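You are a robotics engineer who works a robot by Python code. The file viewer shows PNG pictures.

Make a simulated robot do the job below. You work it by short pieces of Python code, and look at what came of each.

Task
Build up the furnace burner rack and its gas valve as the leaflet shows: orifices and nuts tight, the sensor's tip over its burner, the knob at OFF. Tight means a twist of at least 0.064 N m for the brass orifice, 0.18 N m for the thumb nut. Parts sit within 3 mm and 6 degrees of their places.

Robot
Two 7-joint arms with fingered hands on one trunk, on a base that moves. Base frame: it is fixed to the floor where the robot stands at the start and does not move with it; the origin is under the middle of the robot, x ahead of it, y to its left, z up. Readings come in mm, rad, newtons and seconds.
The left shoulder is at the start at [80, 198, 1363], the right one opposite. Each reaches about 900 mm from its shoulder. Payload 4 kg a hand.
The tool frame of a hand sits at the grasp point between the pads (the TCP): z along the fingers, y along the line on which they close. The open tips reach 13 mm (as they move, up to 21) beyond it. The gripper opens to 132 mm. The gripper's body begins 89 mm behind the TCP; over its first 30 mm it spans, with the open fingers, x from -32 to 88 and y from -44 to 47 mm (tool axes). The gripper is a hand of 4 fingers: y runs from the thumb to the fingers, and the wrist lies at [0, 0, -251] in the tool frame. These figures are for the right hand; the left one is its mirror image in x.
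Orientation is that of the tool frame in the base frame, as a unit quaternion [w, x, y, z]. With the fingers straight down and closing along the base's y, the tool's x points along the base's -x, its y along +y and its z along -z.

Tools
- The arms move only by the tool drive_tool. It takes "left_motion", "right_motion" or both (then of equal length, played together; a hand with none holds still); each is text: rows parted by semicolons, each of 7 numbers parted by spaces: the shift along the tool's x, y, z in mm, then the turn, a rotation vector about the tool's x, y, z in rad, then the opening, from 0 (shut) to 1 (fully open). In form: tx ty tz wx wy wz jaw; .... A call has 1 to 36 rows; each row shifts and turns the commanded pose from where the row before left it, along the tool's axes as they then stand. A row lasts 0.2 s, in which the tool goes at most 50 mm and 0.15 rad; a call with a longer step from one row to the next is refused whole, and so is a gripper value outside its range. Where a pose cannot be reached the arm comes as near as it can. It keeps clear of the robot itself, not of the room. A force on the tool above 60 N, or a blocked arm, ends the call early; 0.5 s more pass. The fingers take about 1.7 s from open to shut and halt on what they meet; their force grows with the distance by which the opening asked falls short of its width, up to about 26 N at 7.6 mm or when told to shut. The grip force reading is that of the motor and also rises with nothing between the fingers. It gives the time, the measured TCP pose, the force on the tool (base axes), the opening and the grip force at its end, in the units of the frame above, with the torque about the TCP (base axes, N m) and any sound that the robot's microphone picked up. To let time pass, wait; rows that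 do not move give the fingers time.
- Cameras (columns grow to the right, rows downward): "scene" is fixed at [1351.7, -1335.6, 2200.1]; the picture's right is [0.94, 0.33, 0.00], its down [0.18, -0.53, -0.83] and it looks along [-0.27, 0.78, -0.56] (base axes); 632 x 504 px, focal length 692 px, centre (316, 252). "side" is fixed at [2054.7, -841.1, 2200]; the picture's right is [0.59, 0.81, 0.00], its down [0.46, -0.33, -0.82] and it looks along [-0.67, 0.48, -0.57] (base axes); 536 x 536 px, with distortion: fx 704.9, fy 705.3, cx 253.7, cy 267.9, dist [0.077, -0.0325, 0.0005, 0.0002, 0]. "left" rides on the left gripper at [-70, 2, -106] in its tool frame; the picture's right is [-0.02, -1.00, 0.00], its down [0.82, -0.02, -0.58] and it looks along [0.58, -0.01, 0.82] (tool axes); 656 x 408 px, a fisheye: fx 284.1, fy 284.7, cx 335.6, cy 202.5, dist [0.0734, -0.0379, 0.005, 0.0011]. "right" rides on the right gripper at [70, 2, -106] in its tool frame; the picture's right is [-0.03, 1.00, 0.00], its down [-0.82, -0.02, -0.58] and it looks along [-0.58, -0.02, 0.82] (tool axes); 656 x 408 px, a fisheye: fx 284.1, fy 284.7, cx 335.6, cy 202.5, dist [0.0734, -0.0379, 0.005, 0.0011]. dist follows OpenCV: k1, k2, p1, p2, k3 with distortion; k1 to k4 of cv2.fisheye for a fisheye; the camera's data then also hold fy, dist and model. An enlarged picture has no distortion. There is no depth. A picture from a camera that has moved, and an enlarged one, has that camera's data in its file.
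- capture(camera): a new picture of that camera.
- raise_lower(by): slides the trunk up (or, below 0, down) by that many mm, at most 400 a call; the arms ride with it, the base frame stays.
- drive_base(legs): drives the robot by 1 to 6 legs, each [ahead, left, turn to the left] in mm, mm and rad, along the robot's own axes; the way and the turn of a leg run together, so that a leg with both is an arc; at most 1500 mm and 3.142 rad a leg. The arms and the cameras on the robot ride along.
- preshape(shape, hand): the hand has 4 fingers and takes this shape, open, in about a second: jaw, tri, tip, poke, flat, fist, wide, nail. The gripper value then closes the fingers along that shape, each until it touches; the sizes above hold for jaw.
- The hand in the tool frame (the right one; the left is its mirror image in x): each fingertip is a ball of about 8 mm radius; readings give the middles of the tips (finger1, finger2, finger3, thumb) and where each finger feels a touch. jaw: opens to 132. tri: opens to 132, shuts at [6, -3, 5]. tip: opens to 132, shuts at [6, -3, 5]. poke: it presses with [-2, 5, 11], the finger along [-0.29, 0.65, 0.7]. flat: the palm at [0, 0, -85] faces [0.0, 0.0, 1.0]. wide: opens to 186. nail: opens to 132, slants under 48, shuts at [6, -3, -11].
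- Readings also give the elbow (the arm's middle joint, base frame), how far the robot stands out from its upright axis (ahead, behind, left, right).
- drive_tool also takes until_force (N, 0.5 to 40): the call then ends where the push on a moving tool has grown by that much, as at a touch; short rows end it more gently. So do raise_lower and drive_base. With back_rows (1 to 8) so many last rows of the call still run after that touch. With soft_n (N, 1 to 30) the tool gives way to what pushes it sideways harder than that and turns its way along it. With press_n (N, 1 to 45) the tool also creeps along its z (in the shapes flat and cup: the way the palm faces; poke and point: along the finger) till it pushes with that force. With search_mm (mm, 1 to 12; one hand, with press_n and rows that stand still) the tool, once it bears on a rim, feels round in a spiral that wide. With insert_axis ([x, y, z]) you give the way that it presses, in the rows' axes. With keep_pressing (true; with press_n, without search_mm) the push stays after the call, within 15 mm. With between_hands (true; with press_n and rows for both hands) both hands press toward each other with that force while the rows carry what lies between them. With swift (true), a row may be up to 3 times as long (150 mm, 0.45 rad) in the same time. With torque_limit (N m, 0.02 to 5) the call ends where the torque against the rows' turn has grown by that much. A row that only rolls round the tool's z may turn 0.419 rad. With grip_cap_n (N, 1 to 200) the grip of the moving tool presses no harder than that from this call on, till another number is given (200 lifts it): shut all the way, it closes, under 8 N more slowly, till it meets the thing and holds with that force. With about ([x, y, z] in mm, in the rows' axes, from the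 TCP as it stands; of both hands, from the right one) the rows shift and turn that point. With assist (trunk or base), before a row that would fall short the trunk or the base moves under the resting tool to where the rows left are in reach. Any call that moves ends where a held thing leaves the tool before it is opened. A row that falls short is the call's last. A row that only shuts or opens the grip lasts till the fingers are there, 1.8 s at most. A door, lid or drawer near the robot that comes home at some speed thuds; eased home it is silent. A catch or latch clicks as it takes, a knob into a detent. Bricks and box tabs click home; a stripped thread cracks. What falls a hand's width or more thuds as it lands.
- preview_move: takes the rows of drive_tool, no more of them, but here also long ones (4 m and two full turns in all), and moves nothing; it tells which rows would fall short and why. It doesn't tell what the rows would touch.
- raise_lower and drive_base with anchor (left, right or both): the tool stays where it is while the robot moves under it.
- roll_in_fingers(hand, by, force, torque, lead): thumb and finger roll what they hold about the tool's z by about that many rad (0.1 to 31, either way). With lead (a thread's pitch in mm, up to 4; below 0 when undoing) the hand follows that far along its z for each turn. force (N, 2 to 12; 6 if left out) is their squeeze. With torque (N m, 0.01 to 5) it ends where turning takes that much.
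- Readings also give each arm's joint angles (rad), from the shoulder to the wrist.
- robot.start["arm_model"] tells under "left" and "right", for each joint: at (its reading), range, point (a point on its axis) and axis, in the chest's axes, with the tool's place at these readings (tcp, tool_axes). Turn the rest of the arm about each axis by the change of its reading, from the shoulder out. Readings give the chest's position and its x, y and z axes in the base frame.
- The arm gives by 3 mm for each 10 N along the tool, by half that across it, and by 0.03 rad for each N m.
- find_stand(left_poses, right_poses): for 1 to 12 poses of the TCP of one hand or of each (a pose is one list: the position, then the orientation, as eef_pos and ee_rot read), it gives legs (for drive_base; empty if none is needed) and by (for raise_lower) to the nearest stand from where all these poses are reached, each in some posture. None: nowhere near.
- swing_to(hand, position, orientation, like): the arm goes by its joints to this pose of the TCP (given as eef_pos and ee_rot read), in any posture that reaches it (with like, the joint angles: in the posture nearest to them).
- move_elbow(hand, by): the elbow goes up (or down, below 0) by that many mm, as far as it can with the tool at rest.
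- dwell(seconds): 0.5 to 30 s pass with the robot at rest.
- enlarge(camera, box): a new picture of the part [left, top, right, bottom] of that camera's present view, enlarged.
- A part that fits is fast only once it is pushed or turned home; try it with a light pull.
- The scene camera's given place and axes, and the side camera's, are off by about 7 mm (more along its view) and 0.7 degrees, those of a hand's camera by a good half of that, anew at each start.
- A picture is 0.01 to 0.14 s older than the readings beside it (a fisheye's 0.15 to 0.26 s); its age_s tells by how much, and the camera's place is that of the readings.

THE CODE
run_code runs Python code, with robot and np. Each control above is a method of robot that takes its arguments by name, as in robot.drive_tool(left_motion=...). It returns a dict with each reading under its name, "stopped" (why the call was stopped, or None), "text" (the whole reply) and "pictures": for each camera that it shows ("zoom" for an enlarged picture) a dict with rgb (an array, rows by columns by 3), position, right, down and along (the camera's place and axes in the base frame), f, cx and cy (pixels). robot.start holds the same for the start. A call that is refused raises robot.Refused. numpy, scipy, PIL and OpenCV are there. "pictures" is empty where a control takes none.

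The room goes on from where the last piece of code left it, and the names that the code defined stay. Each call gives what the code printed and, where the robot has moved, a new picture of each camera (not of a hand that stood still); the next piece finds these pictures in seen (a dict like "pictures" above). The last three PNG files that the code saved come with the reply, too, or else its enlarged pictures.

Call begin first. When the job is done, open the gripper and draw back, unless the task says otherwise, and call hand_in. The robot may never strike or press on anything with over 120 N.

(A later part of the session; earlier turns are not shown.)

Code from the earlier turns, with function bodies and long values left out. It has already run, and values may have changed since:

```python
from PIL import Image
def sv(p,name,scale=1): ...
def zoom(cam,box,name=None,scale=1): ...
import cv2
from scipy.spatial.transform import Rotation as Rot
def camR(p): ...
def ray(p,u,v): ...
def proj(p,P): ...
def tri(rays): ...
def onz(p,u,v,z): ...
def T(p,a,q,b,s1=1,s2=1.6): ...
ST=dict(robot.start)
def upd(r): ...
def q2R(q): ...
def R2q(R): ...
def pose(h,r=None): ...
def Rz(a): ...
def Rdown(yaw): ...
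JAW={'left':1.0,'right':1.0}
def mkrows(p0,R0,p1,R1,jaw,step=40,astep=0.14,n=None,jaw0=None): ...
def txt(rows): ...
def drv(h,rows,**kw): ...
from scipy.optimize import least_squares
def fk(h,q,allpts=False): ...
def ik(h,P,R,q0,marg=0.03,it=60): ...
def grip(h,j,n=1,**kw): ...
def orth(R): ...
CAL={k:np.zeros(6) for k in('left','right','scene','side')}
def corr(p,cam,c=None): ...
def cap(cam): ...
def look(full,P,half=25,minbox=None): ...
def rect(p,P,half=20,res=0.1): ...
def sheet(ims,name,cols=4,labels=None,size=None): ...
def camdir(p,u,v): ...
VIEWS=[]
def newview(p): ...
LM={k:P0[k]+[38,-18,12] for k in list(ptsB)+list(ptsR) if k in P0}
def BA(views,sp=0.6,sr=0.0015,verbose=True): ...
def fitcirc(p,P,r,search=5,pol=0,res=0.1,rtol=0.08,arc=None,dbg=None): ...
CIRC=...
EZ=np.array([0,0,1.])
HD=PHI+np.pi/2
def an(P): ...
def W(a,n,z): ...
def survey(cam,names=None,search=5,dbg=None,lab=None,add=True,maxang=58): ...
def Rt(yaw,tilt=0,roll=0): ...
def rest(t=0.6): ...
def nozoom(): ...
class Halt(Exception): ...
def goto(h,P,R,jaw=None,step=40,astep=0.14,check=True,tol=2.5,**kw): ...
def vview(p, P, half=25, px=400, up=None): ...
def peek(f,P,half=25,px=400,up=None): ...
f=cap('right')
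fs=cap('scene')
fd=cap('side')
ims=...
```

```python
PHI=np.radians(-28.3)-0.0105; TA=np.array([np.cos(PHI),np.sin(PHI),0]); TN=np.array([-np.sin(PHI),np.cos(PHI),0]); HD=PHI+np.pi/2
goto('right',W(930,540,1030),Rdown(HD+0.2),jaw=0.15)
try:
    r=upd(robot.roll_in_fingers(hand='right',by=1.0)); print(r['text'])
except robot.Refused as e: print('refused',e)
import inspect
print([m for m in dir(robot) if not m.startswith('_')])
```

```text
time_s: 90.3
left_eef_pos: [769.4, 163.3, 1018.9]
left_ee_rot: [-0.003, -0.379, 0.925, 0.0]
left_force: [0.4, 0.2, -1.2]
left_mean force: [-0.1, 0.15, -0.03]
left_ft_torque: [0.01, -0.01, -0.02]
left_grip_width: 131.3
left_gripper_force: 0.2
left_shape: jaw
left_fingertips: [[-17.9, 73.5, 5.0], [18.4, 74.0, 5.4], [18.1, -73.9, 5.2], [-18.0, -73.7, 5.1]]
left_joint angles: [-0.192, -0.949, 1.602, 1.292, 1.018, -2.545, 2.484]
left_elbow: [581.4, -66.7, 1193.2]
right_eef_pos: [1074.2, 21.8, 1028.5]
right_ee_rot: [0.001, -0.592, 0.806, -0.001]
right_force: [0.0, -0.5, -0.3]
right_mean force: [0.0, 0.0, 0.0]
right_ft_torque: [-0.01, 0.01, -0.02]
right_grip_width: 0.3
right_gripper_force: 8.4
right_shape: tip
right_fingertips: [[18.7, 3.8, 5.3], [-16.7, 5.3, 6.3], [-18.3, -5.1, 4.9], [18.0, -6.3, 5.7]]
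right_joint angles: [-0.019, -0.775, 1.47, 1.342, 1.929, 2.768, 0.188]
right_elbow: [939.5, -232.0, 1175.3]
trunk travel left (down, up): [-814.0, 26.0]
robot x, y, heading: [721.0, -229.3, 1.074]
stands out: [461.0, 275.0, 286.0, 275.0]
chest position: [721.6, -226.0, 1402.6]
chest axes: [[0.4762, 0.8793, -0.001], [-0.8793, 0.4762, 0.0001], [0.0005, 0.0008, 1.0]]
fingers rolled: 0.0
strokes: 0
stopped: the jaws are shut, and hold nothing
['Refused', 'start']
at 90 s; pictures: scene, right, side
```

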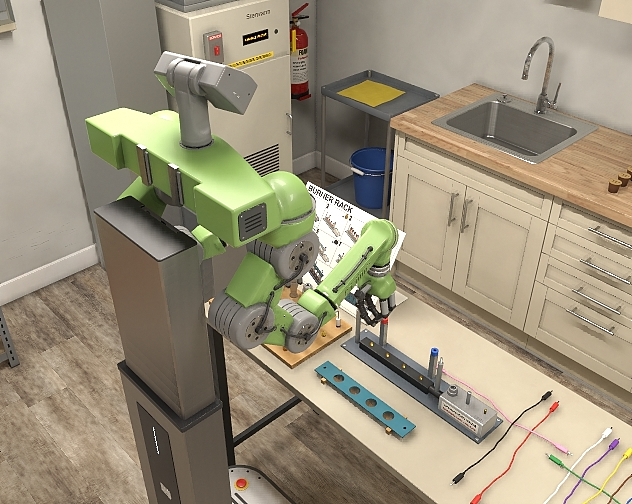

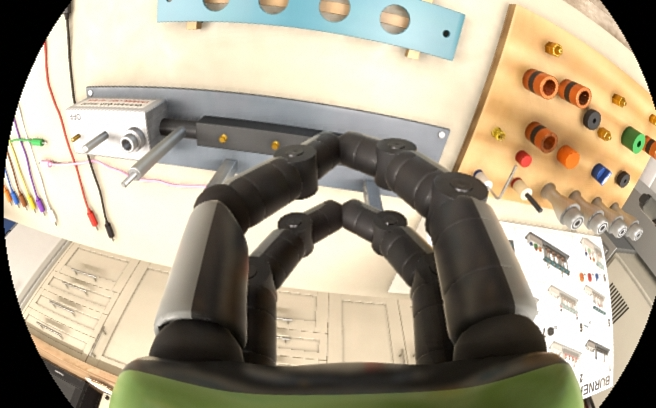

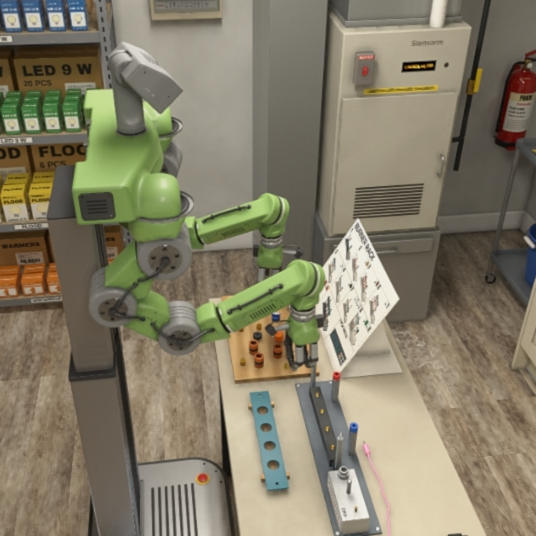

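```python
goto('right',W(940,540,1030),Rdown(HD+1.35),jaw=0.1)
def toolplane(h,cam,x=18,ax=0,res=0.4):
    f=cap(cam); p,R=pose(h); z=look(f,p+R@[x,0,-50],110)
    ys=np.arange(-100,100,res); zs=np.arange(-170,30,res); Y,Z=np.meshgrid(ys,zs)
    L_=np.c_[np.full(Y.size,x),Y.ravel(),Z.ravel()] if ax==0 else np.c_[Y.ravel(),np.full(Y.size,x),Z.ravel()]
    uv=proj(z,p+L_@R.T).astype(np.float32); im=cv2.remap(z['rgb'],uv[:,0].reshape(Y.shape),uv[:,1].reshape(Y.shape),cv2.INTER_CUBIC)
    im=(255*(im/255.)**0.7).astype(np.uint8)
    for y in range(-80,100,20): cv2.line(im,(int((y+100)/res),0),(int((y+100)/res),im.shape[0]),(0,200,255) if y else (255,0,0),1); cv2.putText(im,str(y),(int((y+100)/res)+1,im.shape[0]-4),0,0.4,(255,0,0),1)
    for zz in range(-160,30,20): cv2.line(im,(0,int((zz+170)/res)),(im.shape[1],int((zz+170)/res)),(0,200,255) if zz else (255,0,0),1); cv2.putText(im,str(zz),(0,int((zz+170)/res)-2),0,0.4,(255,0,0),1)
    return im
ims=[];lab=[]
for sh,j in [('tip',0.1),('tip',0.25),('tip',0.42),('nail',0.1),('nail',0.25),('tri',0.1)]:
    if ST['right_shape']!=sh: upd(robot.preshape(shape=sh,hand='right'))
    grip('right',j); rest(); ims.append(toolplane('right','side')); lab.append('%s %.2f'%(sh,j)); print(lab[-1],ST['right_fingertips'])
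sheet(ims,'a.png',3,lab)
upd(robot.preshape(shape='tip',hand='right')); r=grip('right',0.25)
```

```text
goto err right [-0.81  1.45  2.9 ] 0.002
tip 0.10 [[17.2, 14.6, 4.8], [-17.6, 14.4, 5.8], [-18.2, -14.7, 5.3], [17.9, -15.7, 4.6]]
tip 0.25 [[18.3, 23.8, 5.3], [-18.2, 24.0, 5.7], [-18.2, -24.5, 4.8], [18.1, -24.5, 4.8]]
tip 0.42 [[17.8, 35.4, 4.5], [-18.0, 36.0, 5.8], [-18.4, -34.7, 5.4], [17.9, -34.6, 5.2]]
nail 0.10 [[18.1, 13.8, -10.6], [-17.5, 15.4, -11.4], [-17.8, -15.4, -10.8], [18.1, -14.3, -11.2]]
nail 0.25 [[17.5, 24.2, -10.4], [-17.9, 26.0, -9.7], [-18.6, -24.3, -10.9], [17.6, -25.4, -10.1]]
tri 0.10 [[17.6, 15.6, 5.4], [-17.9, 14.4, 4.9], [-18.4, -14.3, 4.5], [18.1, -14.9, 4.7]]
at 110 s; pictures: scene, right, side, a.png
```

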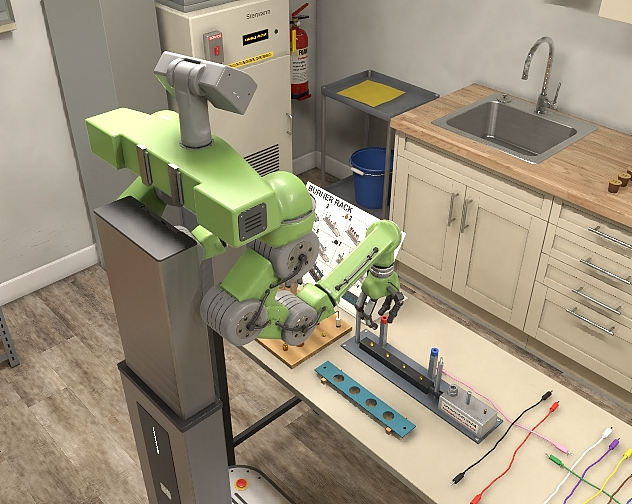

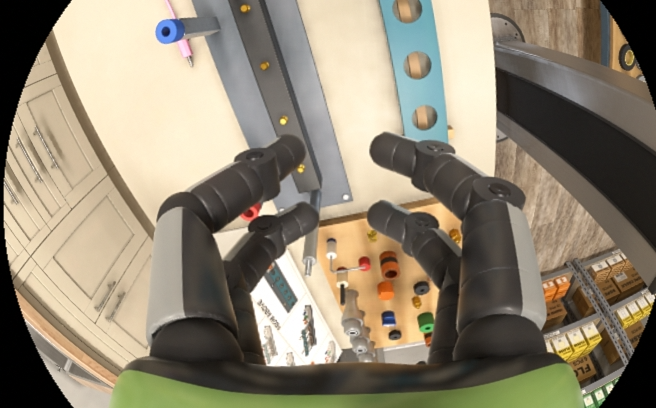

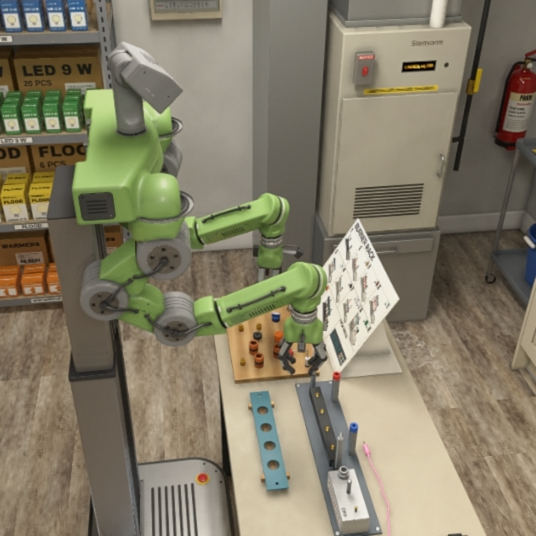

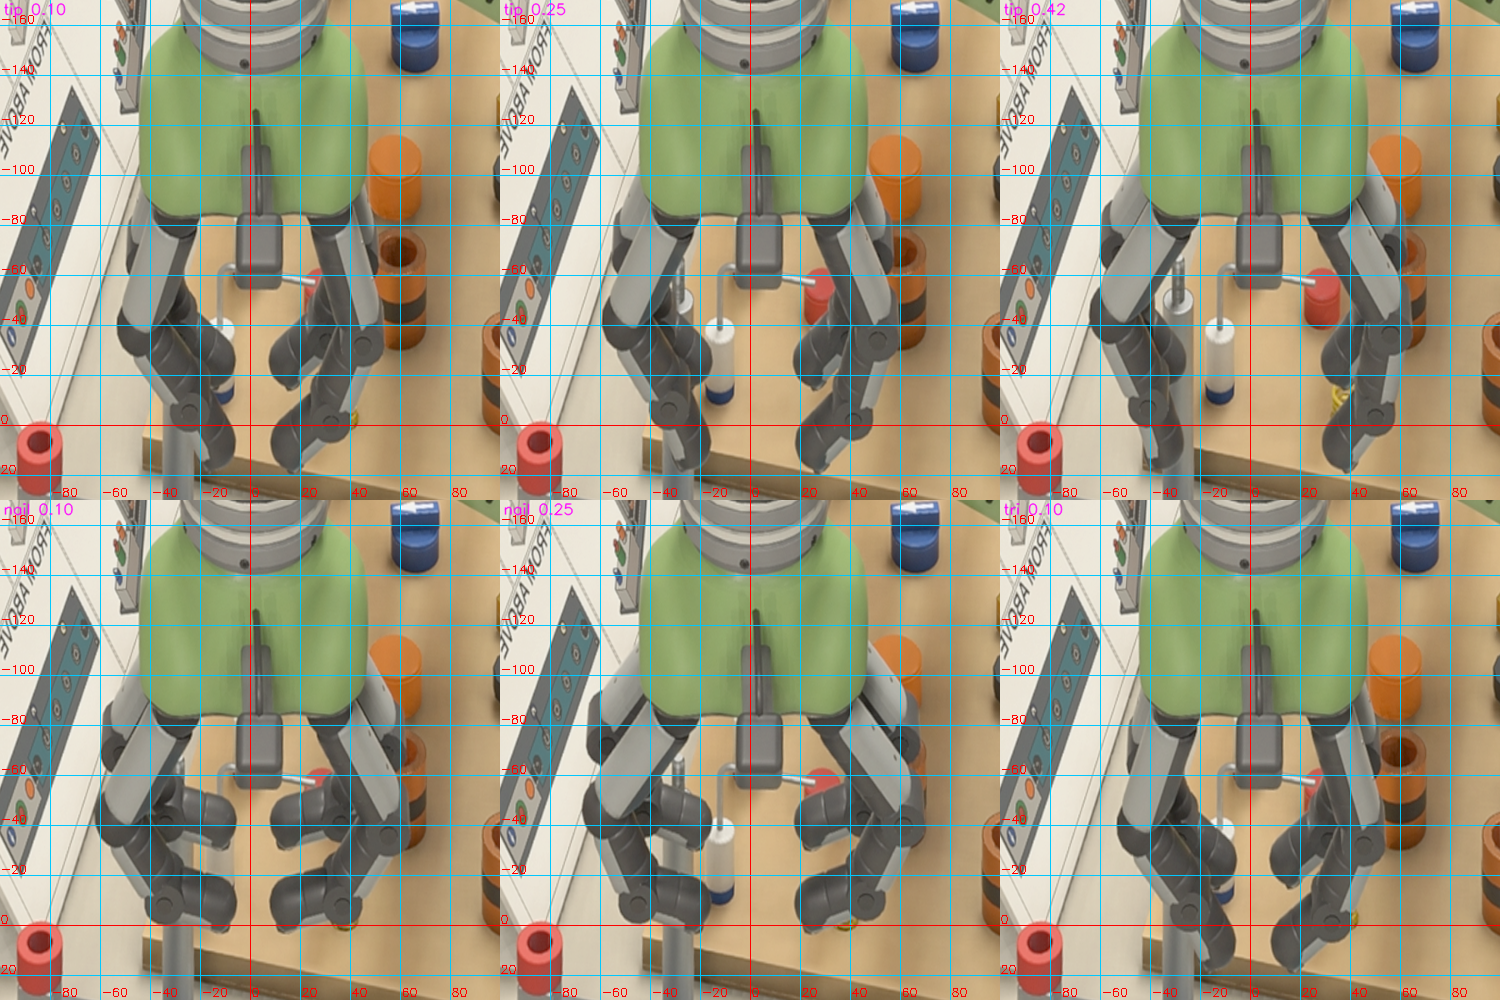

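```python
goto('left',W(570,520,1010),Rdown(HD-1.5)); goto('left',W(570,540,990),Rdown(HD-3.0)); rest()
f=cap('left'); print(an(f['position']),ST['left_joint angles'])
LM['knob']=W(518,540,858)
ims=[];lab=[]
for k,dz,h in [('oA',-10,20),('oB',-10,20),('oC',-10,20),('oD',-10,20),('knob',-10,25),('spring',-6,20),('ign',-32,42),('red',-8,20),('nutA',-8,22),('orange',-10,24),('slD',-18,30),('bur3',-40,55)]:
    q=peek(f,LM[k]+[0,0,dz],h,330)
    if q: ims.append(q['rgb']);lab.append(k)
sheet(ims,'a.png',4,lab)
```

```text
[ 582.26  472.51 1097.76] [-0.096, -0.646, 1.19, 1.435, 1.079, -2.615, -0.264]
at 115 s; pictures: scene, left, side, a.png
```

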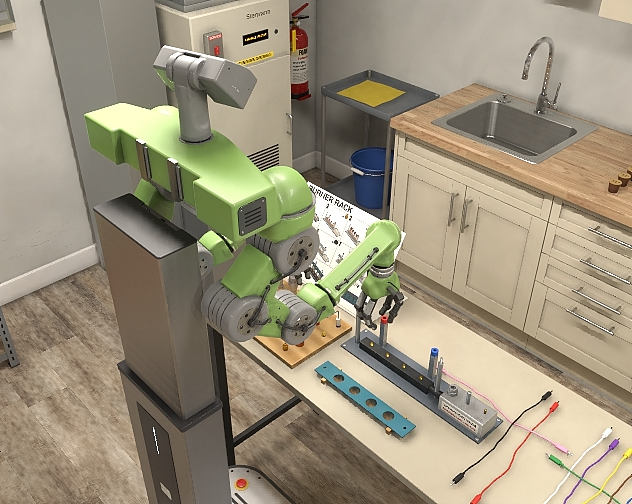

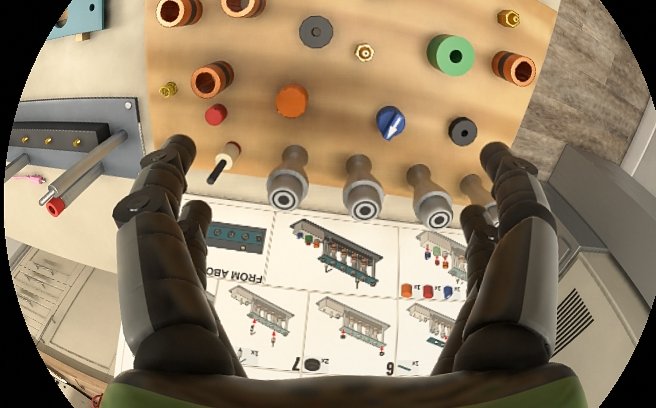

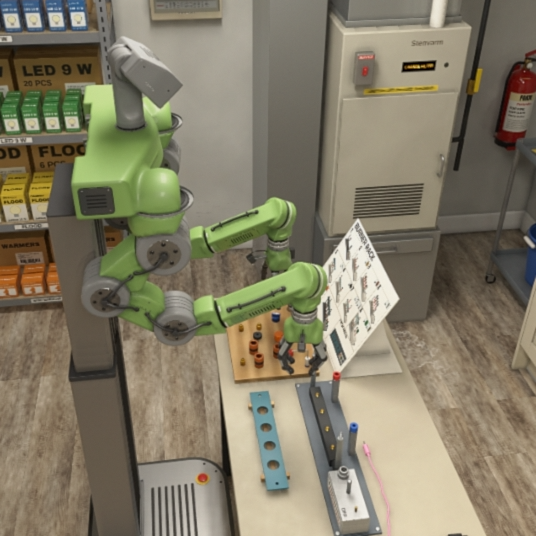

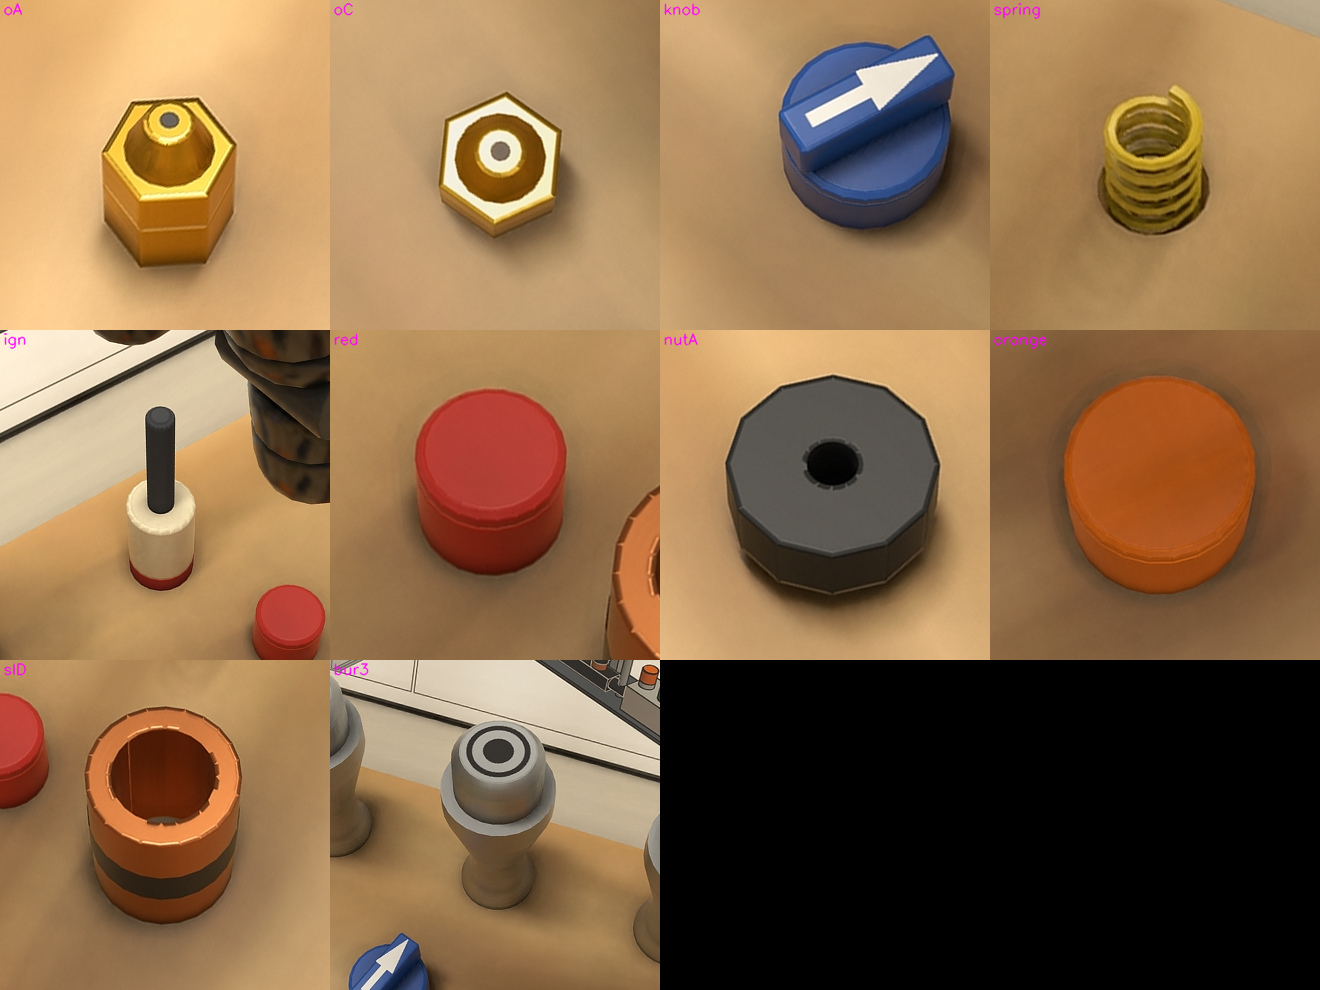

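```python
CIRC.update({'st%d'%i:(3.0,0) for i in(1,2,3,4)}); CIRC.update(postL=(2.05,0),postR=(2.05,0)); CIRC.update({k:(1.15,1) for k in('oA','oB','oC','oD')})
def survey(cam,names=None,search=3,dbg=None,lab=None,add=True,maxang=58,f=None):
    f=f or cap(cam); v=dict(cam=cam,R0=f['R0'],t0=f['t0'],obs={},rad={})
    for k in (names or CIRC):
        r,pol=CIRC[k]; d=LM[k]-f['position']; dist=np.linalg.norm(d)
        if np.degrees(np.arccos(d@f['along']/dist))>maxang or -d[2]/dist<0.4: continue
        z=look(f,LM[k],r+search+3)
        if z is None: continue
        dd=[]; o=fitcirc(z,LM[k],r,search,pol,res=0.1 if r>2.5 else 0.05,rtol=0.08,dbg=dd)
        if o is None: continue
        good=o['frac']>0.55 and o['rms']<0.16*max(1,dist/700) and o['sc']>(2.5 if dist<1000 else 1.8)*(1 if r>2.5 else 0.7)
        if dbg is not None: dbg.append(dd[0]); lab.append('%s %s %.2f %.2f %.2f %.1f'%(k,'+' if good else 'X',o['r'],o['frac'],o['rms'],o['sc']))
        if good:
            q=camR(f).T@(o['C']-f['position']); v['obs'][k]=(q/np.linalg.norm(q),(0.1+o['rms'])/dist+0.15/(f['f']*6)); v['rad'][k]=o['r']
    if add: VIEWS.append(v)
    return v
ims=[];lab=[]
survey('left',['oA','oC','green','nutA','nutB','bur3','bur4','bur2'],dbg=ims,lab=lab)
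grip('right',1.0)
RK=['st1','st2','st3','st4','postL','postR','redS','blueS','plL','plR']
for (a,n,z,y) in [(960,570,1000,HD+1.35),(960,560,1000,HD),(940,570,1000,HD-1.4)]:
    goto('right',W(a,n,z),Rdown(y)); rest(); survey('right',RK,dbg=ims,lab=lab)
print('\n'.join(lab)); sheet(ims,'a.png',9,[l[:8] for l in lab],size=140)
```

```text
oA + 1.15 1.00 0.01 3.7
oC + 1.14 1.00 0.01 4.1
green + 5.63 1.00 0.02 6.7
nutA + 3.34 1.00 0.03 4.4
nutB + 3.96 0.78 0.04 3.4
bur3 + 4.47 1.00 0.03 5.4
bur4 + 4.47 1.00 0.03 5.5
bur2 + 4.47 1.00 0.03 5.7
st1 + 3.02 1.00 0.03 5.3
st2 + 3.04 1.00 0.02 6.2
st3 + 3.00 1.00 0.02 5.3
st4 X 3.75 0.49 0.05 2.3
postL + 1.79 0.74 0.14 2.0
redS + 5.53 1.00 0.03 5.1
blueS + 4.06 0.88 0.03 4.0
plL + 4.01 1.00 0.08 3.6
st1 + 2.98 1.00 0.03 4.2
st2 + 2.98 0.94 0.03 3.7
st3 X 3.88 0.60 0.04 2.4
st4 + 2.98 0.89 0.03 3.3
postL X 1.84 0.38 0.10 1.5
postR X 2.23 0.46 0.11 1.3
redS + 5.49 1.00 0.03 4.7
blueS + 4.01 1.00 0.03 4.5
plR + 4.03 1.00 0.09 4.1
st1 + 3.01 1.00 0.02 6.0
st2 + 2.99 1.00 0.03 4.9
st3 + 3.01 1.00 0.02 6.1
st4 + 3.02 1.00 0.03 5.5
postR + 2.02 0.78 0.02 2.9
redS X 5.67 0.94 0.17 3.6
blueS + 4.03 1.00 0.03 4.5
plR + 3.96 0.79 0.07 3.5
at 125 s; pictures: scene, right, side, a.png
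```

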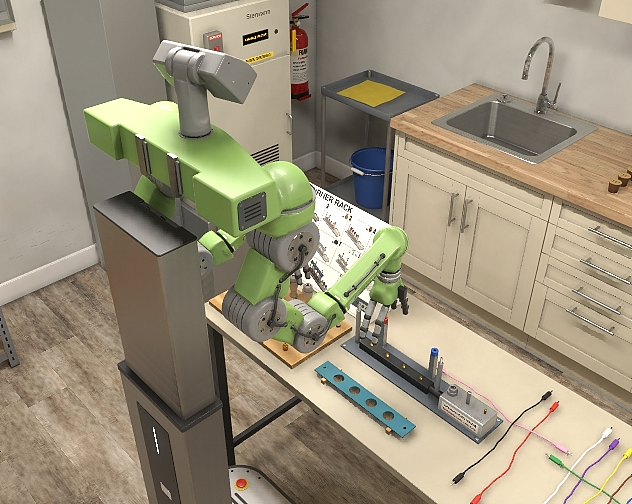

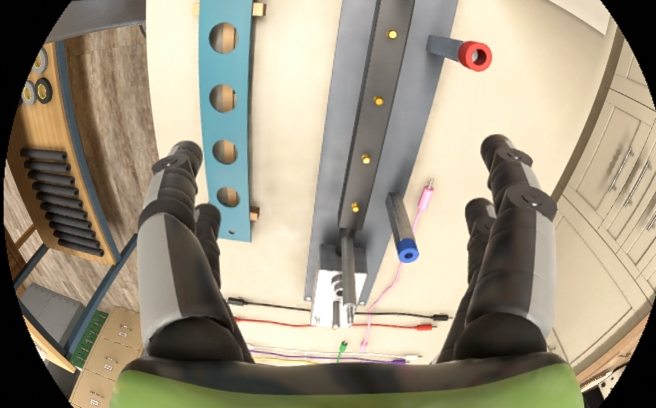

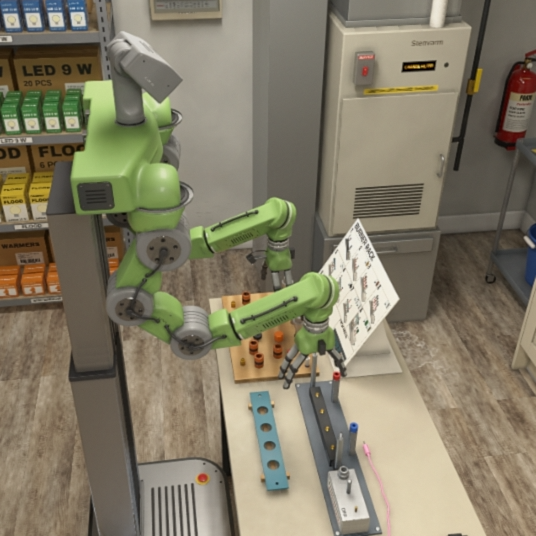

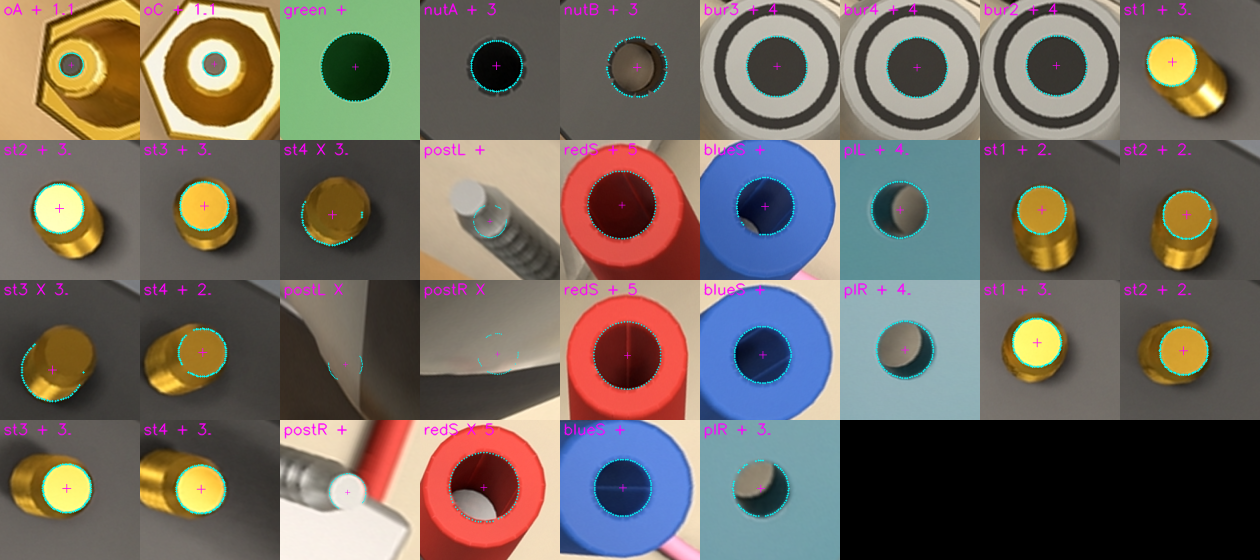

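```python
VIEWS[-3]['obs'].pop('postL')
s,D=BA(VIEWS,verbose=False)
ims=[];lab=[]
for cam,v0 in(('scene',VIEWS[0]),('side',VIEWS[1])):
    v=survey(cam,['bur1','bur2','bur3','bur4','green','redS','blueS','plL','plR','slB','slC','slD','slA'],search=2,add=False,dbg=ims,lab=lab)
    for k in v0['obs']: v0['obs'][k]=(v0['obs'][k][0],1/1800)
    for k in v['obs']:
        if abs(v['rad'][k]/CIRC[k][0]-1)<0.1: v0['obs'][k]=v['obs'][k]
print('\n'.join(lab)); sheet(ims,'a.png',9,[l[:8] for l in lab],size=140)
s,D=BA(VIEWS)
for k in CIRC: print(k,an(LM[k]))
```

```text
bur1 X 4.11 0.53 0.22 1.0
bur2 X 4.71 0.26 0.08 0.4
bur3 + 4.32 0.86 0.14 4.5
bur4 + 4.35 0.97 0.07 5.5
redS X 4.98 0.54 0.14 2.0
blueS + 3.92 0.88 0.05 4.3
plL + 3.84 0.81 0.10 4.0
plR + 3.80 0.96 0.07 5.2
slB X 8.94 0.47 0.23 1.2
slC X 8.16 0.39 0.15 0.8
slD X 9.80 0.19 0.20 0.3
slA X 9.33 0.21 0.18 0.5
bur3 X 4.62 0.44 0.17 0.9
bur4 X 4.36 0.28 0.19 0.8
redS + 5.32 0.85 0.06 4.1
blueS + 3.98 0.94 0.06 3.5
plL + 3.92 0.64 0.10 2.5
plR + 3.81 0.86 0.04 3.9
slB + 8.67 0.88 0.15 3.7
slC + 8.69 0.79 0.08 3.5
slD + 8.79 0.81 0.13 2.8
slA + 8.53 0.86 0.13 3.5
left [-1.39 -0.46  0.65  0.85 -2.55  6.69]
right [-2.94  0.86 -2.22  3.69 -3.99  1.27]
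scene [  1.51  -1.82  14.89 -18.28  16.74   9.08]
side [-3.8  -5.13  8.83  0.68  8.31  4.73]
0 scene [ 0.  0. -0. -0. -0. -0.] n 37 rms 0.70 worst slB 1.95
1 side [-0. -0.  0.  0.  0. -0.] n 37 rms 0.41 worst bcFL 1.30
2 left [-0.04 -1.22 -0.76 -1.1   0.32 -1.85] n 11 rms 0.07 worst plL 0.11
3 right [-1.12 -0.5   1.1  -0.06  2.65 -0.86] n 10 rms 0.09 worst nutB 0.17
4 left [-1.14  0.46 -0.91  1.05  1.13  0.16] n 4 rms 0.19 worst nutA 0.35
5 left [ 0.38 -1.41  1.23 -0.69 -1.09  0.77] n 9 rms 0.05 worst slA 0.08
6 left [-0.36  0.26 -0.29  0.59 -0.01  0.37] n 5 rms 0.05 worst bur4 0.07
7 left [-0.37  0.32  0.84  0.13  0.83  0.03] n 8 rms 0.06 worst slA 0.15
8 left [ 0.52  0.22  0.35  0.37  0.15 -1.35] n 7 rms 0.05 worst slA 0.09
9 left [-0.6  -0.67 -0.16 -0.89  0.81  0.03] n 5 rms 0.04 worst nutB 0.06
10 left [ 0.01 -0.02  0.02  0.59 -0.74  0.56] n 9 rms 0.04 worst slA 0.06
11 right [ 0.3   1.5  -1.09 -0.3  -0.83 -1.13] n 8 rms 0.11 worst green 0.20
12 right [ 0.72  0.18 -0.43 -0.5  -2.32 -0.36] n 6 rms 0.08 worst slA 0.15
13 right [0.73 0.12 0.3  0.6  0.6  0.23] n 7 rms 0.08 worst bur4 0.11
14 right [ 0.63  0.93  0.34  1.36 -0.44  0.98] n 3 rms 0.06 worst redS 0.09
15 right [-0.25 -0.08  0.04  0.05  0.51  0.49] n 4 rms 0.07 worst plL 0.11
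16 right [ 0.1  -0.41  1.22 -0.48  0.68  0.29] n 9 rms 0.08 worst redS 0.15
17 right [-0.54  0.52 -0.4   0.    0.69 -0.66] n 3 rms 0.10 worst plR 0.12
18 right [-0.27 -0.2  -0.26  0.29 -0.02 -1.42] n 11 rms 0.06 worst redS 0.11
19 right [ 0.62  0.19 -0.38  0.85 -0.99  1.85] n 10 rms 0.07 worst plL 0.15
20 left [-0.62 -0.16 -0.12 -0.4   0.29  0.64] n 8 rms 0.03 worst nutA 0.04
21 right [ 0.43 -0.06 -0.53 -0.2  -0.76 -0.95] n 6 rms 0.03 worst st1 0.06
22 right [ 0.07  0.19  0.64  0.38 -0.19 -0.01] n 6 rms 0.04 worst blueS 0.07
23 right [ 0.5  -0.33 -0.18 -0.31 -0.7   0.75] n 7 rms 0.03 worst plR 0.07
bur1 [404.29 603.43 913.66]
bur2 [470.3  603.41 913.75]
bur3 [536.19 603.42 913.79]
bur4 [602.09 603.39 913.85]
green [482.2  475.34 864.  ]
nutA [444.19 542.71 850.95]
nutB [596.26 480.37 851.06]
slA [419.77 468.25 871.95]
slB [656.54 460.6  872.09]
slC [713.94 468.24 872.02]
slD [680.6  527.53 871.94]
redS [868.82 651.27 924.  ]
blueS [1048.53  651.29  924.03]
plL [833.91 453.56 837.88]
plR [1123.28  453.59  837.84]
st1 [868.76 603.39 858.97]
st2 [928.66 603.37 859.12]
st3 [988.64 603.41 859.09]
st4 [1048.5   603.4   859.15]
postL [814.25 603.17 966.92]
postR [1103.82  603.51  966.76]
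oA [433.48 425.65 858.11]
oB [553.4  436.42 857.22]
oC [554.31 490.85 858.34]
oD [703.42 423.43 858.  ]
at 125 s; pictures: a.png
```

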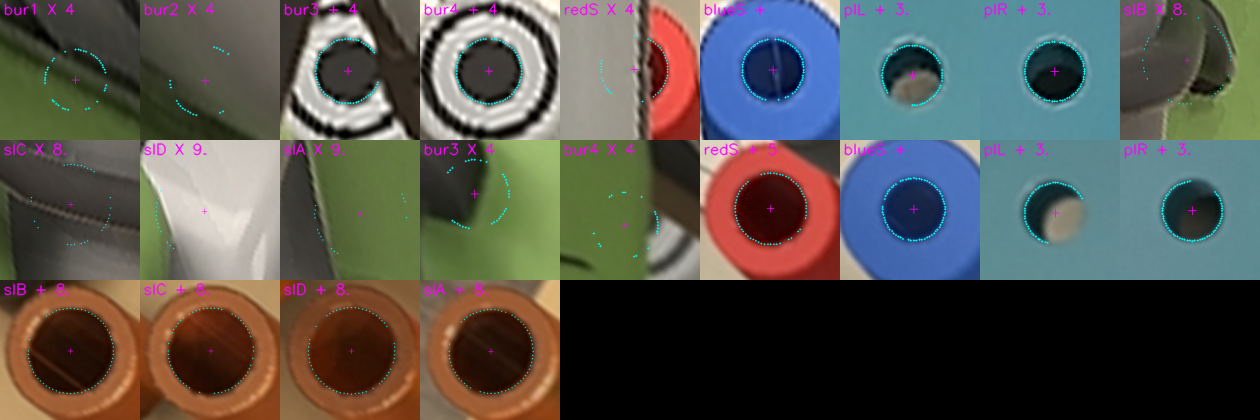

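```python
ZB=836.; ZM=851.; NR=603.4; STA=[868.72+59.94*i for i in range(4)]
OB={}
def cyl(k,a,n,r,z0,z1): OB.setdefault(k,[]).append(('c',a,n,r,z0,z1))
def box(k,a0,a1,n0,n1,z0,z1): OB.setdefault(k,[]).append(('b',a0,a1,n0,n1,z0,z1))
box('table',300,2200,355,950,700,820); box('board',374,766,393,634,800,ZB); box('base',790,1275,558,668,800,827); box('manifold',838,1080,589,618,800,ZM); box('valve',1128,1268,574,632,800,878)
box('plate',818,1139,427,480,800,838)
for k in('postL','postR'):
    a,n,z=an(LM[k]); cyl(k,a,n,7.2,820,949); cyl(k,a,n,3.2,820,967)
for k in('redS','blueS'): a,n,z=an(LM[k]); cyl(k,a,n,10.2,820,924)
def addpart(k,kind,a,n,z0):
    OB[k]=[]
    for r,h0,h1 in SHAPE[kind]: cyl(k,a,n,r,z0+h0,z0+h1)
SHAPE={'or':[(8.1,0,16),(5,16,22)],'sl':[(13,0,36)],'bur':[(12,0,78),(17,35,62)],'nut':[(14,0,15)],'green':[(17,0,28)],'orange':[(13.5,0,21)],'red':[(9,0,15)],'knob':[(13.5,0,25)],'spring':[(6,0,15)],'ign':[(8,0,31),(3.2,31,68)],'sen':[(7,0,29),(2,29,56)]}
for k,kind in dict(oA='or',oB='or',oC='or',oD='or',slA='sl',slB='sl',slC='sl',slD='sl',bur1='bur',bur2='bur',bur3='bur',bur4='bur',nutA='nut',nutB='nut',green='green',orange='orange',red='red',spring='spring',ign='ign').items():
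    a,n,z=an(LM[k]); addpart(k,kind,a,n,ZB)
addpart('knob','knob',514,543,ZB); addpart('sen','sen',733,603,ZB); box('sen',728,738,553,605,885,893)
for k,r,z in(('reg',14,898),('stem',5,916),('shaft',3.5,891)): a,n,_=an(LM[k]); cyl(k,a,n,r,820,z)
def handpts(h,w):
    S=[]
    def seg(p,q,r0,r1,n): 
        for t in np.linspace(0,1,n): S.append(list(np.array(p)*(1-t)+np.array(q)*t)+[r0*(1-t)+r1*t])
    I=lambda ys: np.interp(w,[0,13,33,55,132],ys)
    for x in(18,-18):
        for s,dip,pip in((-1,(I([19,24.5,32.5,41,72]),-13),(I([41,45,51,56,62]),-45)),(1,(I([26,32,41,50,74]),-10),(I([41,45,51,56,64]),-41))):
            tip=(x,s*(w/2+8),5); d=(x,s*dip[0],dip[1]); p=(x,s*pip[0],pip[1]); m=(x,s*30,-88)
            seg(tip,d,8,9,6); seg(d,p,9,9.5,8); seg(p,m,9.5,10,9)
    for x in np.linspace(-25,25,5):
        for y in np.linspace(-36,37,7):
            for z in(-98,-125): S.append([x,y,z,10.5])
    sx=1 if h=='right' else -1
    S+= [[sx*73,2,-110,15],[sx*52,2,-120,8],[-sx*45,0,-135,14],[0,0,-165,38],[0,0,-215,50],[0,0,-251,55]]
    return np.array(S)
def clear(h,P,R,w,skip=(),extra=None,full=False):
    S=handpts(h,w)
    if extra is not None: S=np.r_[S,extra]
    Q=an(P+S[:,:3]@R.T); r=S[:,3]; out={}
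    for k,L_ in OB.items():
        if k in skip: continue
        best=1e9
        for o in L_:
            if o[0]=='c': d1=np.hypot(Q[:,0]-o[1],Q[:,1]-o[2])-o[3]; dz=np.maximum(o[4]-Q[:,2],Q[:,2]-o[5]); dd=np.c_[d1,dz]
            else: dd=np.c_[np.maximum(o[1]-Q[:,0],Q[:,0]-o[2]),np.maximum(o[3]-Q[:,1],Q[:,1]-o[4]),np.maximum(o[5]-Q[:,2],Q[:,2]-o[6])]
            d=np.linalg.norm(np.maximum(dd,0),axis=1)+np.minimum(dd.max(1),0)-r; best=min(best,d.min())
        out[k]=best
    m=(Q[:,0]>330)&(Q[:,0]<810)&(Q[:,2]<1130)
    if m.any(): out['leaflet']=(((678+(Q[m,2]-820)*0.577)-Q[m,1])*0.866-r[m]).min()
    o=sorted(out.items(),key=lambda t:t[1])
    return o if full else o[0]
def tcp_for(Pw,R,loc): return np.array(Pw,float)-R@np.array(loc,float)
FLOORS=('table','board','base','manifold','valve','plate')
def scan(h,Pw,w,loc,skip=(),tilt=0,step=15):
    s=''
    for d in range(-180,180,step):
        R=Rt(HD+np.radians(d),tilt); k,c=clear(h,tcp_for(Pw,R,loc),R,w,skip=tuple(skip)+FLOORS); s+='%d:%.0f '%(d,c)
    print(s)
for i in range(4): print('stud',i+1); scan('right',W(STA[i],NR,ZM+11),20,[18,0,5])
for k in('oA','oB','oC','oD'): print(k); scan('right',np.r_[LM[k][:2],ZB+11],24,[18,0,5],skip=[k])
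```

```text
stud 1
-180:-9 -165:-2 -150:9 -135:15 -120:4 -105:-7 -90:-19 -75:-7 -60:-8 -45:-17 -30:-13 -15:-6 0:-9 15:-7 30:-13 45:-17 60:-9 75:-7 90:-19 105:-7 120:-8 135:-14 150:-8 165:-1 
stud 2
-180:30 -165:42 -150:43 -135:40 -120:39 -105:43 -90:40 -75:28 -60:17 -45:11 -30:11 -15:4 0:-2 15:6 30:17 45:23 60:22 75:15 90:4 105:-2 120:6 135:11 150:11 165:19 
stud 3
-180:30 -165:19 -150:11 -135:11 -120:6 -105:-2 -90:4 -75:15 -60:22 -45:23 -30:16 -15:6 0:-2 15:4 30:11 45:11 60:17 75:28 90:40 105:44 120:40 135:39 150:42 165:42 
stud 4
-180:-9 -165:-1 -150:-8 -135:-14 -120:-8 -105:-7 -90:-19 -75:-7 -60:-8 -45:-17 -30:-13 -15:-7 0:-9 15:-7 30:-13 45:-17 60:-8 75:-7 90:-19 105:-7 120:4 135:15 150:10 165:-1 
oA
-180:22 -165:15 -150:8 -135:5 -120:8 -105:-3 -90:-8 -75:-15 -60:-11 -45:-7 -30:-16 -15:-19 0:-12 15:-1 30:-8 45:-17 60:-18 75:-9 90:-5 105:-9 120:-7 135:-1 150:8 165:16 
oB
-180:23 -165:15 -150:9 -135:6 -120:8 -105:2 -90:-3 -75:-4 -60:-0 -45:-8 -30:-5 -15:-3 0:-1 15:1 30:-4 45:-1 60:8 75:14 90:11 105:8 120:12 135:20 150:21 165:23 
oC
-180:-4 -165:-3 -150:-9 -135:-12 -120:-12 -105:-1 -90:-11 -75:-12 -60:-11 -45:-2 -30:-0 -15:-6 0:-6 15:3 30:8 45:-2 60:-4 75:-2 90:2 105:8 120:-0 135:-8 150:-5 165:-5 
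oD
-180:17 -165:19 -150:12 -135:2 -120:-8 -105:-15 -90:-10 -75:-8 -60:-17 -45:-18 -30:-11 -15:-3 0:-14 15:-17 30:-17 45:-8 60:-5 75:-8 90:-10 105:-7 120:3 135:3 150:3 165:9
at 125 s; pictures: none, as the robot has not moved
```

```python
def yawof(R): return np.arctan2(-R[1,0],-R[0,0])
def wrap(a): return (a+np.pi)%(2*np.pi)-np.pi
def psi(h): return np.degrees(wrap(yawof(pose(h)[1])-HD))
def Rp(d,tilt=0): return Rt(HD+np.radians(d),tilt)
def shoulder(h):
    return np.array(ST['chest position'])+np.array(ST['chest axes']).T@np.array([78.5,197.5 if h=='left' else -197.5,0])
def pathcheck(h,poses,w,skip=(),extra=None):
    best=('',1e9)
    for P,R in poses:
        c=clear(h,P,R,w,skip,extra)
        if c[1]<best[1]: best=c
    return best
def runposes(h,poses,jaw=None,check=True,**kw):
    jaw=JAW[h] if jaw is None else jaw
    p,R=pose(h); rows=[]
    for P1,R1 in poses: rows+=mkrows(p,R,P1,R1,jaw,step=48,astep=0.148); p,R=P1,R1
    for i in range(0,len(rows),36):
        if check:
            t=robot.preview_move(**{h+'_motion':txt(rows[i:i+36])})['text']
            if 'short' in t: raise Halt('PREVIEW '+t[:420])
        r=drv(h,rows[i:i+36],**kw)
        if r['stopped']: raise Halt(r['stopped'])
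        for l in r['text'].split('\n'):
            if 'out of reach' in l: raise Halt(l)
    return r
HELD={'left':None,'right':None}
def travel(h,P,d,jaw=None,minc=12,skip=(),step=40):
    # straight move with fingers down, choosing the turning direction that keeps joint 7 in range
    P=np.array(P,float); p0,R0=pose(h); y0=yawof(R0); s=shoulder(h)
    db=wrap(np.arctan2(*(P-s)[1::-1])-np.arctan2(*(p0-s)[1::-1])); sg=1 if h=='left' else -1
    dy=wrap(HD+np.radians(d)-y0); j7=ST[h+'_joint angles'][6]
    c=[dy+k*2*np.pi for k in(-1,0,1)]; ok=[x for x in c if abs(j7+sg*(x-db))<2.85]
    dy=min(ok,key=abs) if ok else min(c,key=lambda x:abs(j7+sg*(x-db)))
    n=int(max(1,np.ceil(np.linalg.norm(P-p0)/step),np.ceil(abs(dy)/0.14)))
    poses=[(p0+(P-p0)*i/n,Rdown(y0+dy*i/n)) for i in range(1,n+1)]
    w=132*max(JAW[h],JAW[h] if jaw is None else jaw)
    c=pathcheck(h,poses,max(w,ST[h+'_grip_width']),skip,HELD[h])
    if c[1]<minc: raise Halt('path clearance %s'%(c,))
    r=runposes(h,poses,jaw)
    p1,R1=pose(h); e=np.linalg.norm(p1-P)
    if e>3: print('  travel err',an(p1)-an(P))
    return r
travel('left',W(548,530,1010),180,jaw=0.3)
travel('right',W(880,520,1020),0,jaw=0.2)
travel('right',W(830,470,1010),120)
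travel('right',W(705,405,930),190); rest()
print(ST['right_joint angles'],ST['chest position'])
f=cap('right'); ims=[];lab=[]
v=survey('right',['oD','oB','oC','slB','slC','slD','nutB','plL'],dbg=ims,lab=lab,f=f); print(lab)
ims.append(rect(look(f,LM['oD'],14),LM['oD']-[0,0,6],12,0.06)); sheet(ims,'a.png',4,size=300)
```

```text
[-0.918, -0.843, 1.295, 1.272, 2.407, 2.142, -1.562] [719.3, -224.7, 1416.1]
['oD + 1.14 1.00 0.01 2.5', 'oB + 1.12 1.00 0.01 3.3', 'slB X 9.20 0.90 0.22 4.3', 'slC X 9.23 0.99 0.24 4.1', 'nutB X 3.48 0.94 0.19 3.9', 'plL + 4.00 0.93 0.05 4.7']
at 136 s; pictures: scene, right, left, side, a.png
```

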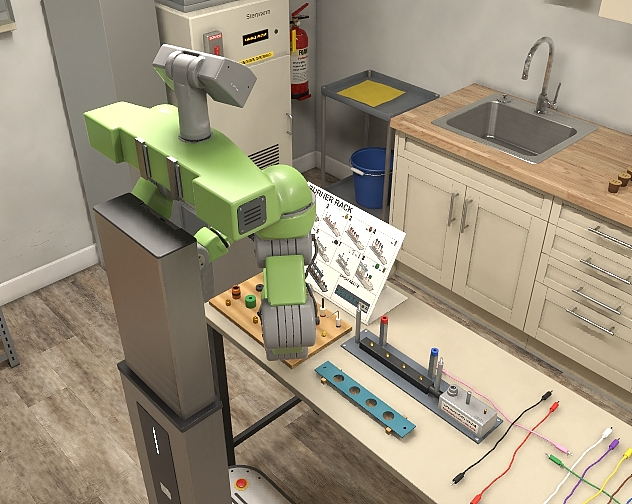

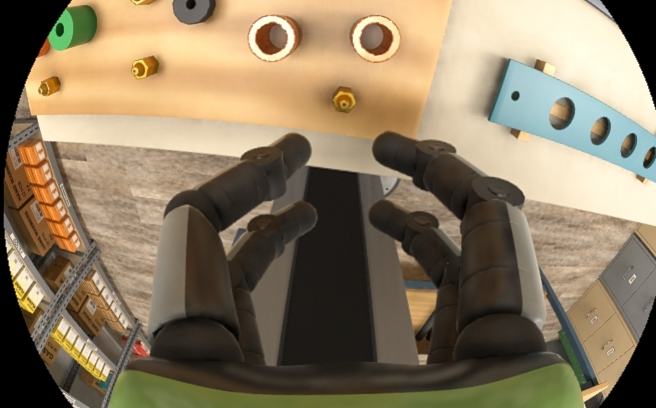

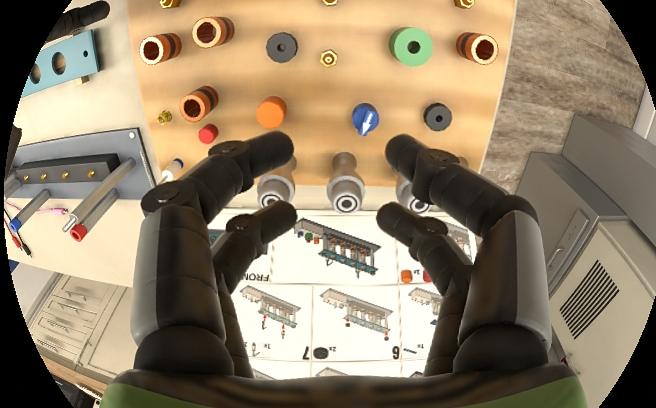

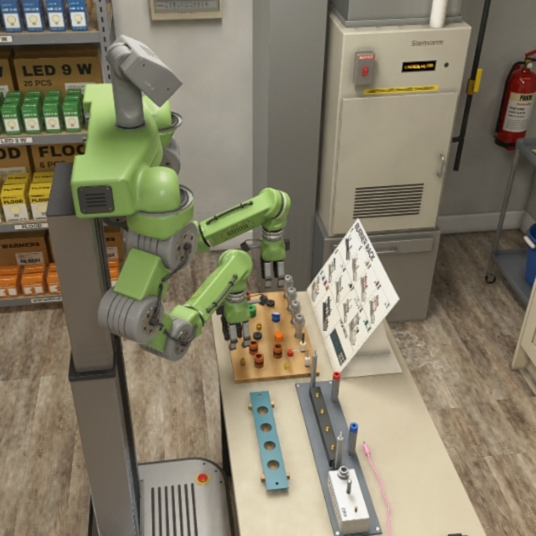

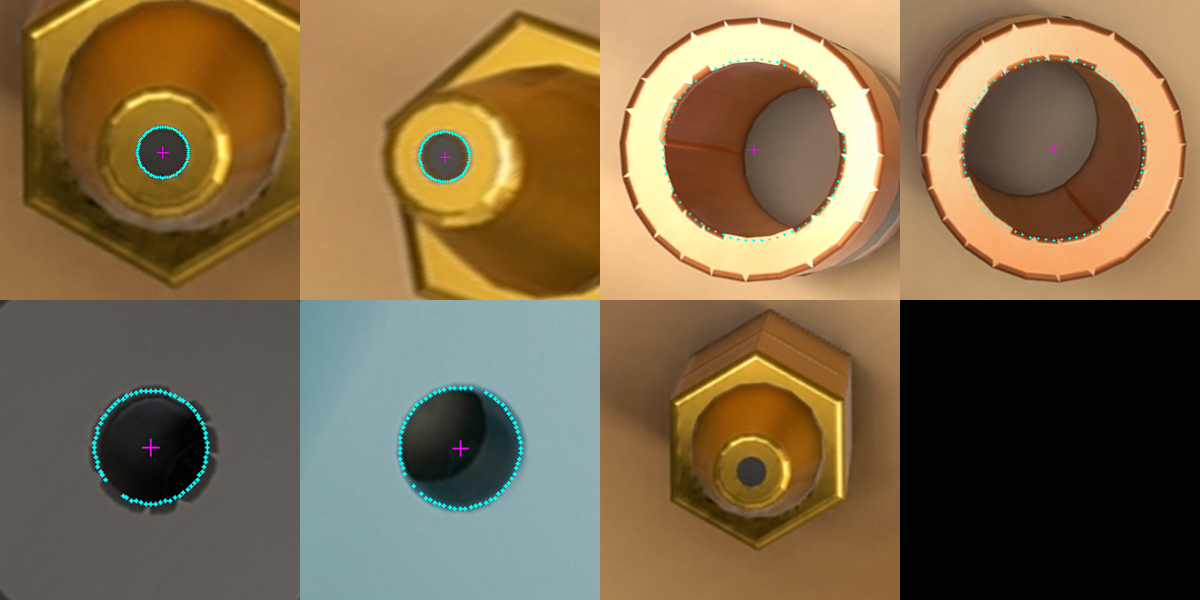

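```python
def locate(cam,names,search=2.5,dbg=None,lab=None,quiet=False,sp=0.7,sr=0.0012):
    # corrects the pose reading with known landmarks; returns full picture with corrected pose
    f=cap(cam); v=survey(cam,names,search=search,dbg=dbg,lab=lab,add=False,f=f,maxang=62)
    ks=[k for k in v['obs'] if abs(v['rad'][k]/CIRC[k][0]-1)<0.07]
    R0=camR(f);t0=f['position']
    def res(x,ks):
        R=Rot.from_rotvec(x[3:]/1000).as_matrix()@R0; o=[x/([sp]*3+[sr*1000]*3)]
        for k in ks:
            q=R.T@(LM[k]-t0-x[:3]); o.append((q/np.linalg.norm(q)-v['obs'][k][0])/v['obs'][k][1])
        return np.concatenate(o)
    s=least_squares(res,np.zeros(6),args=(ks,),loss='soft_l1',f_scale=2); x=s.x
    e={k:round(float(np.linalg.norm(s.fun[6+3*i:9+3*i])*v['obs'][k][1]*np.linalg.norm(LM[k]-t0)),2) for i,k in enumerate(ks)}
    if not quiet: print('  locate',cam,x,e)
    f['fix']=(x[:3],Rot.from_rotvec(x[3:]/1000).as_matrix(),t0.copy()); f['n']=len(ks)
    return applyfix(f,f['fix'])
def applyfix(p,fix):
    dt,dR,t0=fix; q=dict(p); R=dR@camR(p); q.update(position=p['position']+dt,right=R[:,0],down=R[:,1],along=R[:,2],fix=fix); return q
_look0=look
def look(full,P,half=25,minbox=None):
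    z=_look0(full,P,half,minbox)
    if z is not None: z.update(position=full['position'],right=full['right'],down=full['down'],along=full['along'])
    return z
# camera in tool frame (calibrated), averaged from readings
def camintool(h,f):
    p,R=pose(h); return R.T@(f['t0']-p),R.T@f['R0']
for h in('left','right'):
    f=cap(h); print(h,*camintool(h,f),sep='\n')
s,D=BA(VIEWS,verbose=False); print(an(LM['oD']),an(LM['oB']),CAL['right']*[1,1,1,1e3,1e3,1e3])
print([l for l in robot.capture(camera='right')['text'].split('\n')])
```

```text
left
[ -69.69    2.14 -106.22]
[[-0.02  0.82  0.58]
 [-1.   -0.02 -0.01]
 [ 0.   -0.58  0.82]]
right
[  69.92    1.38 -106.48]
[[-0.02 -0.82 -0.57]
 [ 1.   -0.02 -0.01]
 [-0.   -0.57  0.82]]
[703.71 423.42 858.24] [553.93 435.98 858.07] [-2.97  0.88 -2.16  3.64 -3.98  1.22]
['taken']
at 136 s; pictures: none, as the robot has not moved
```

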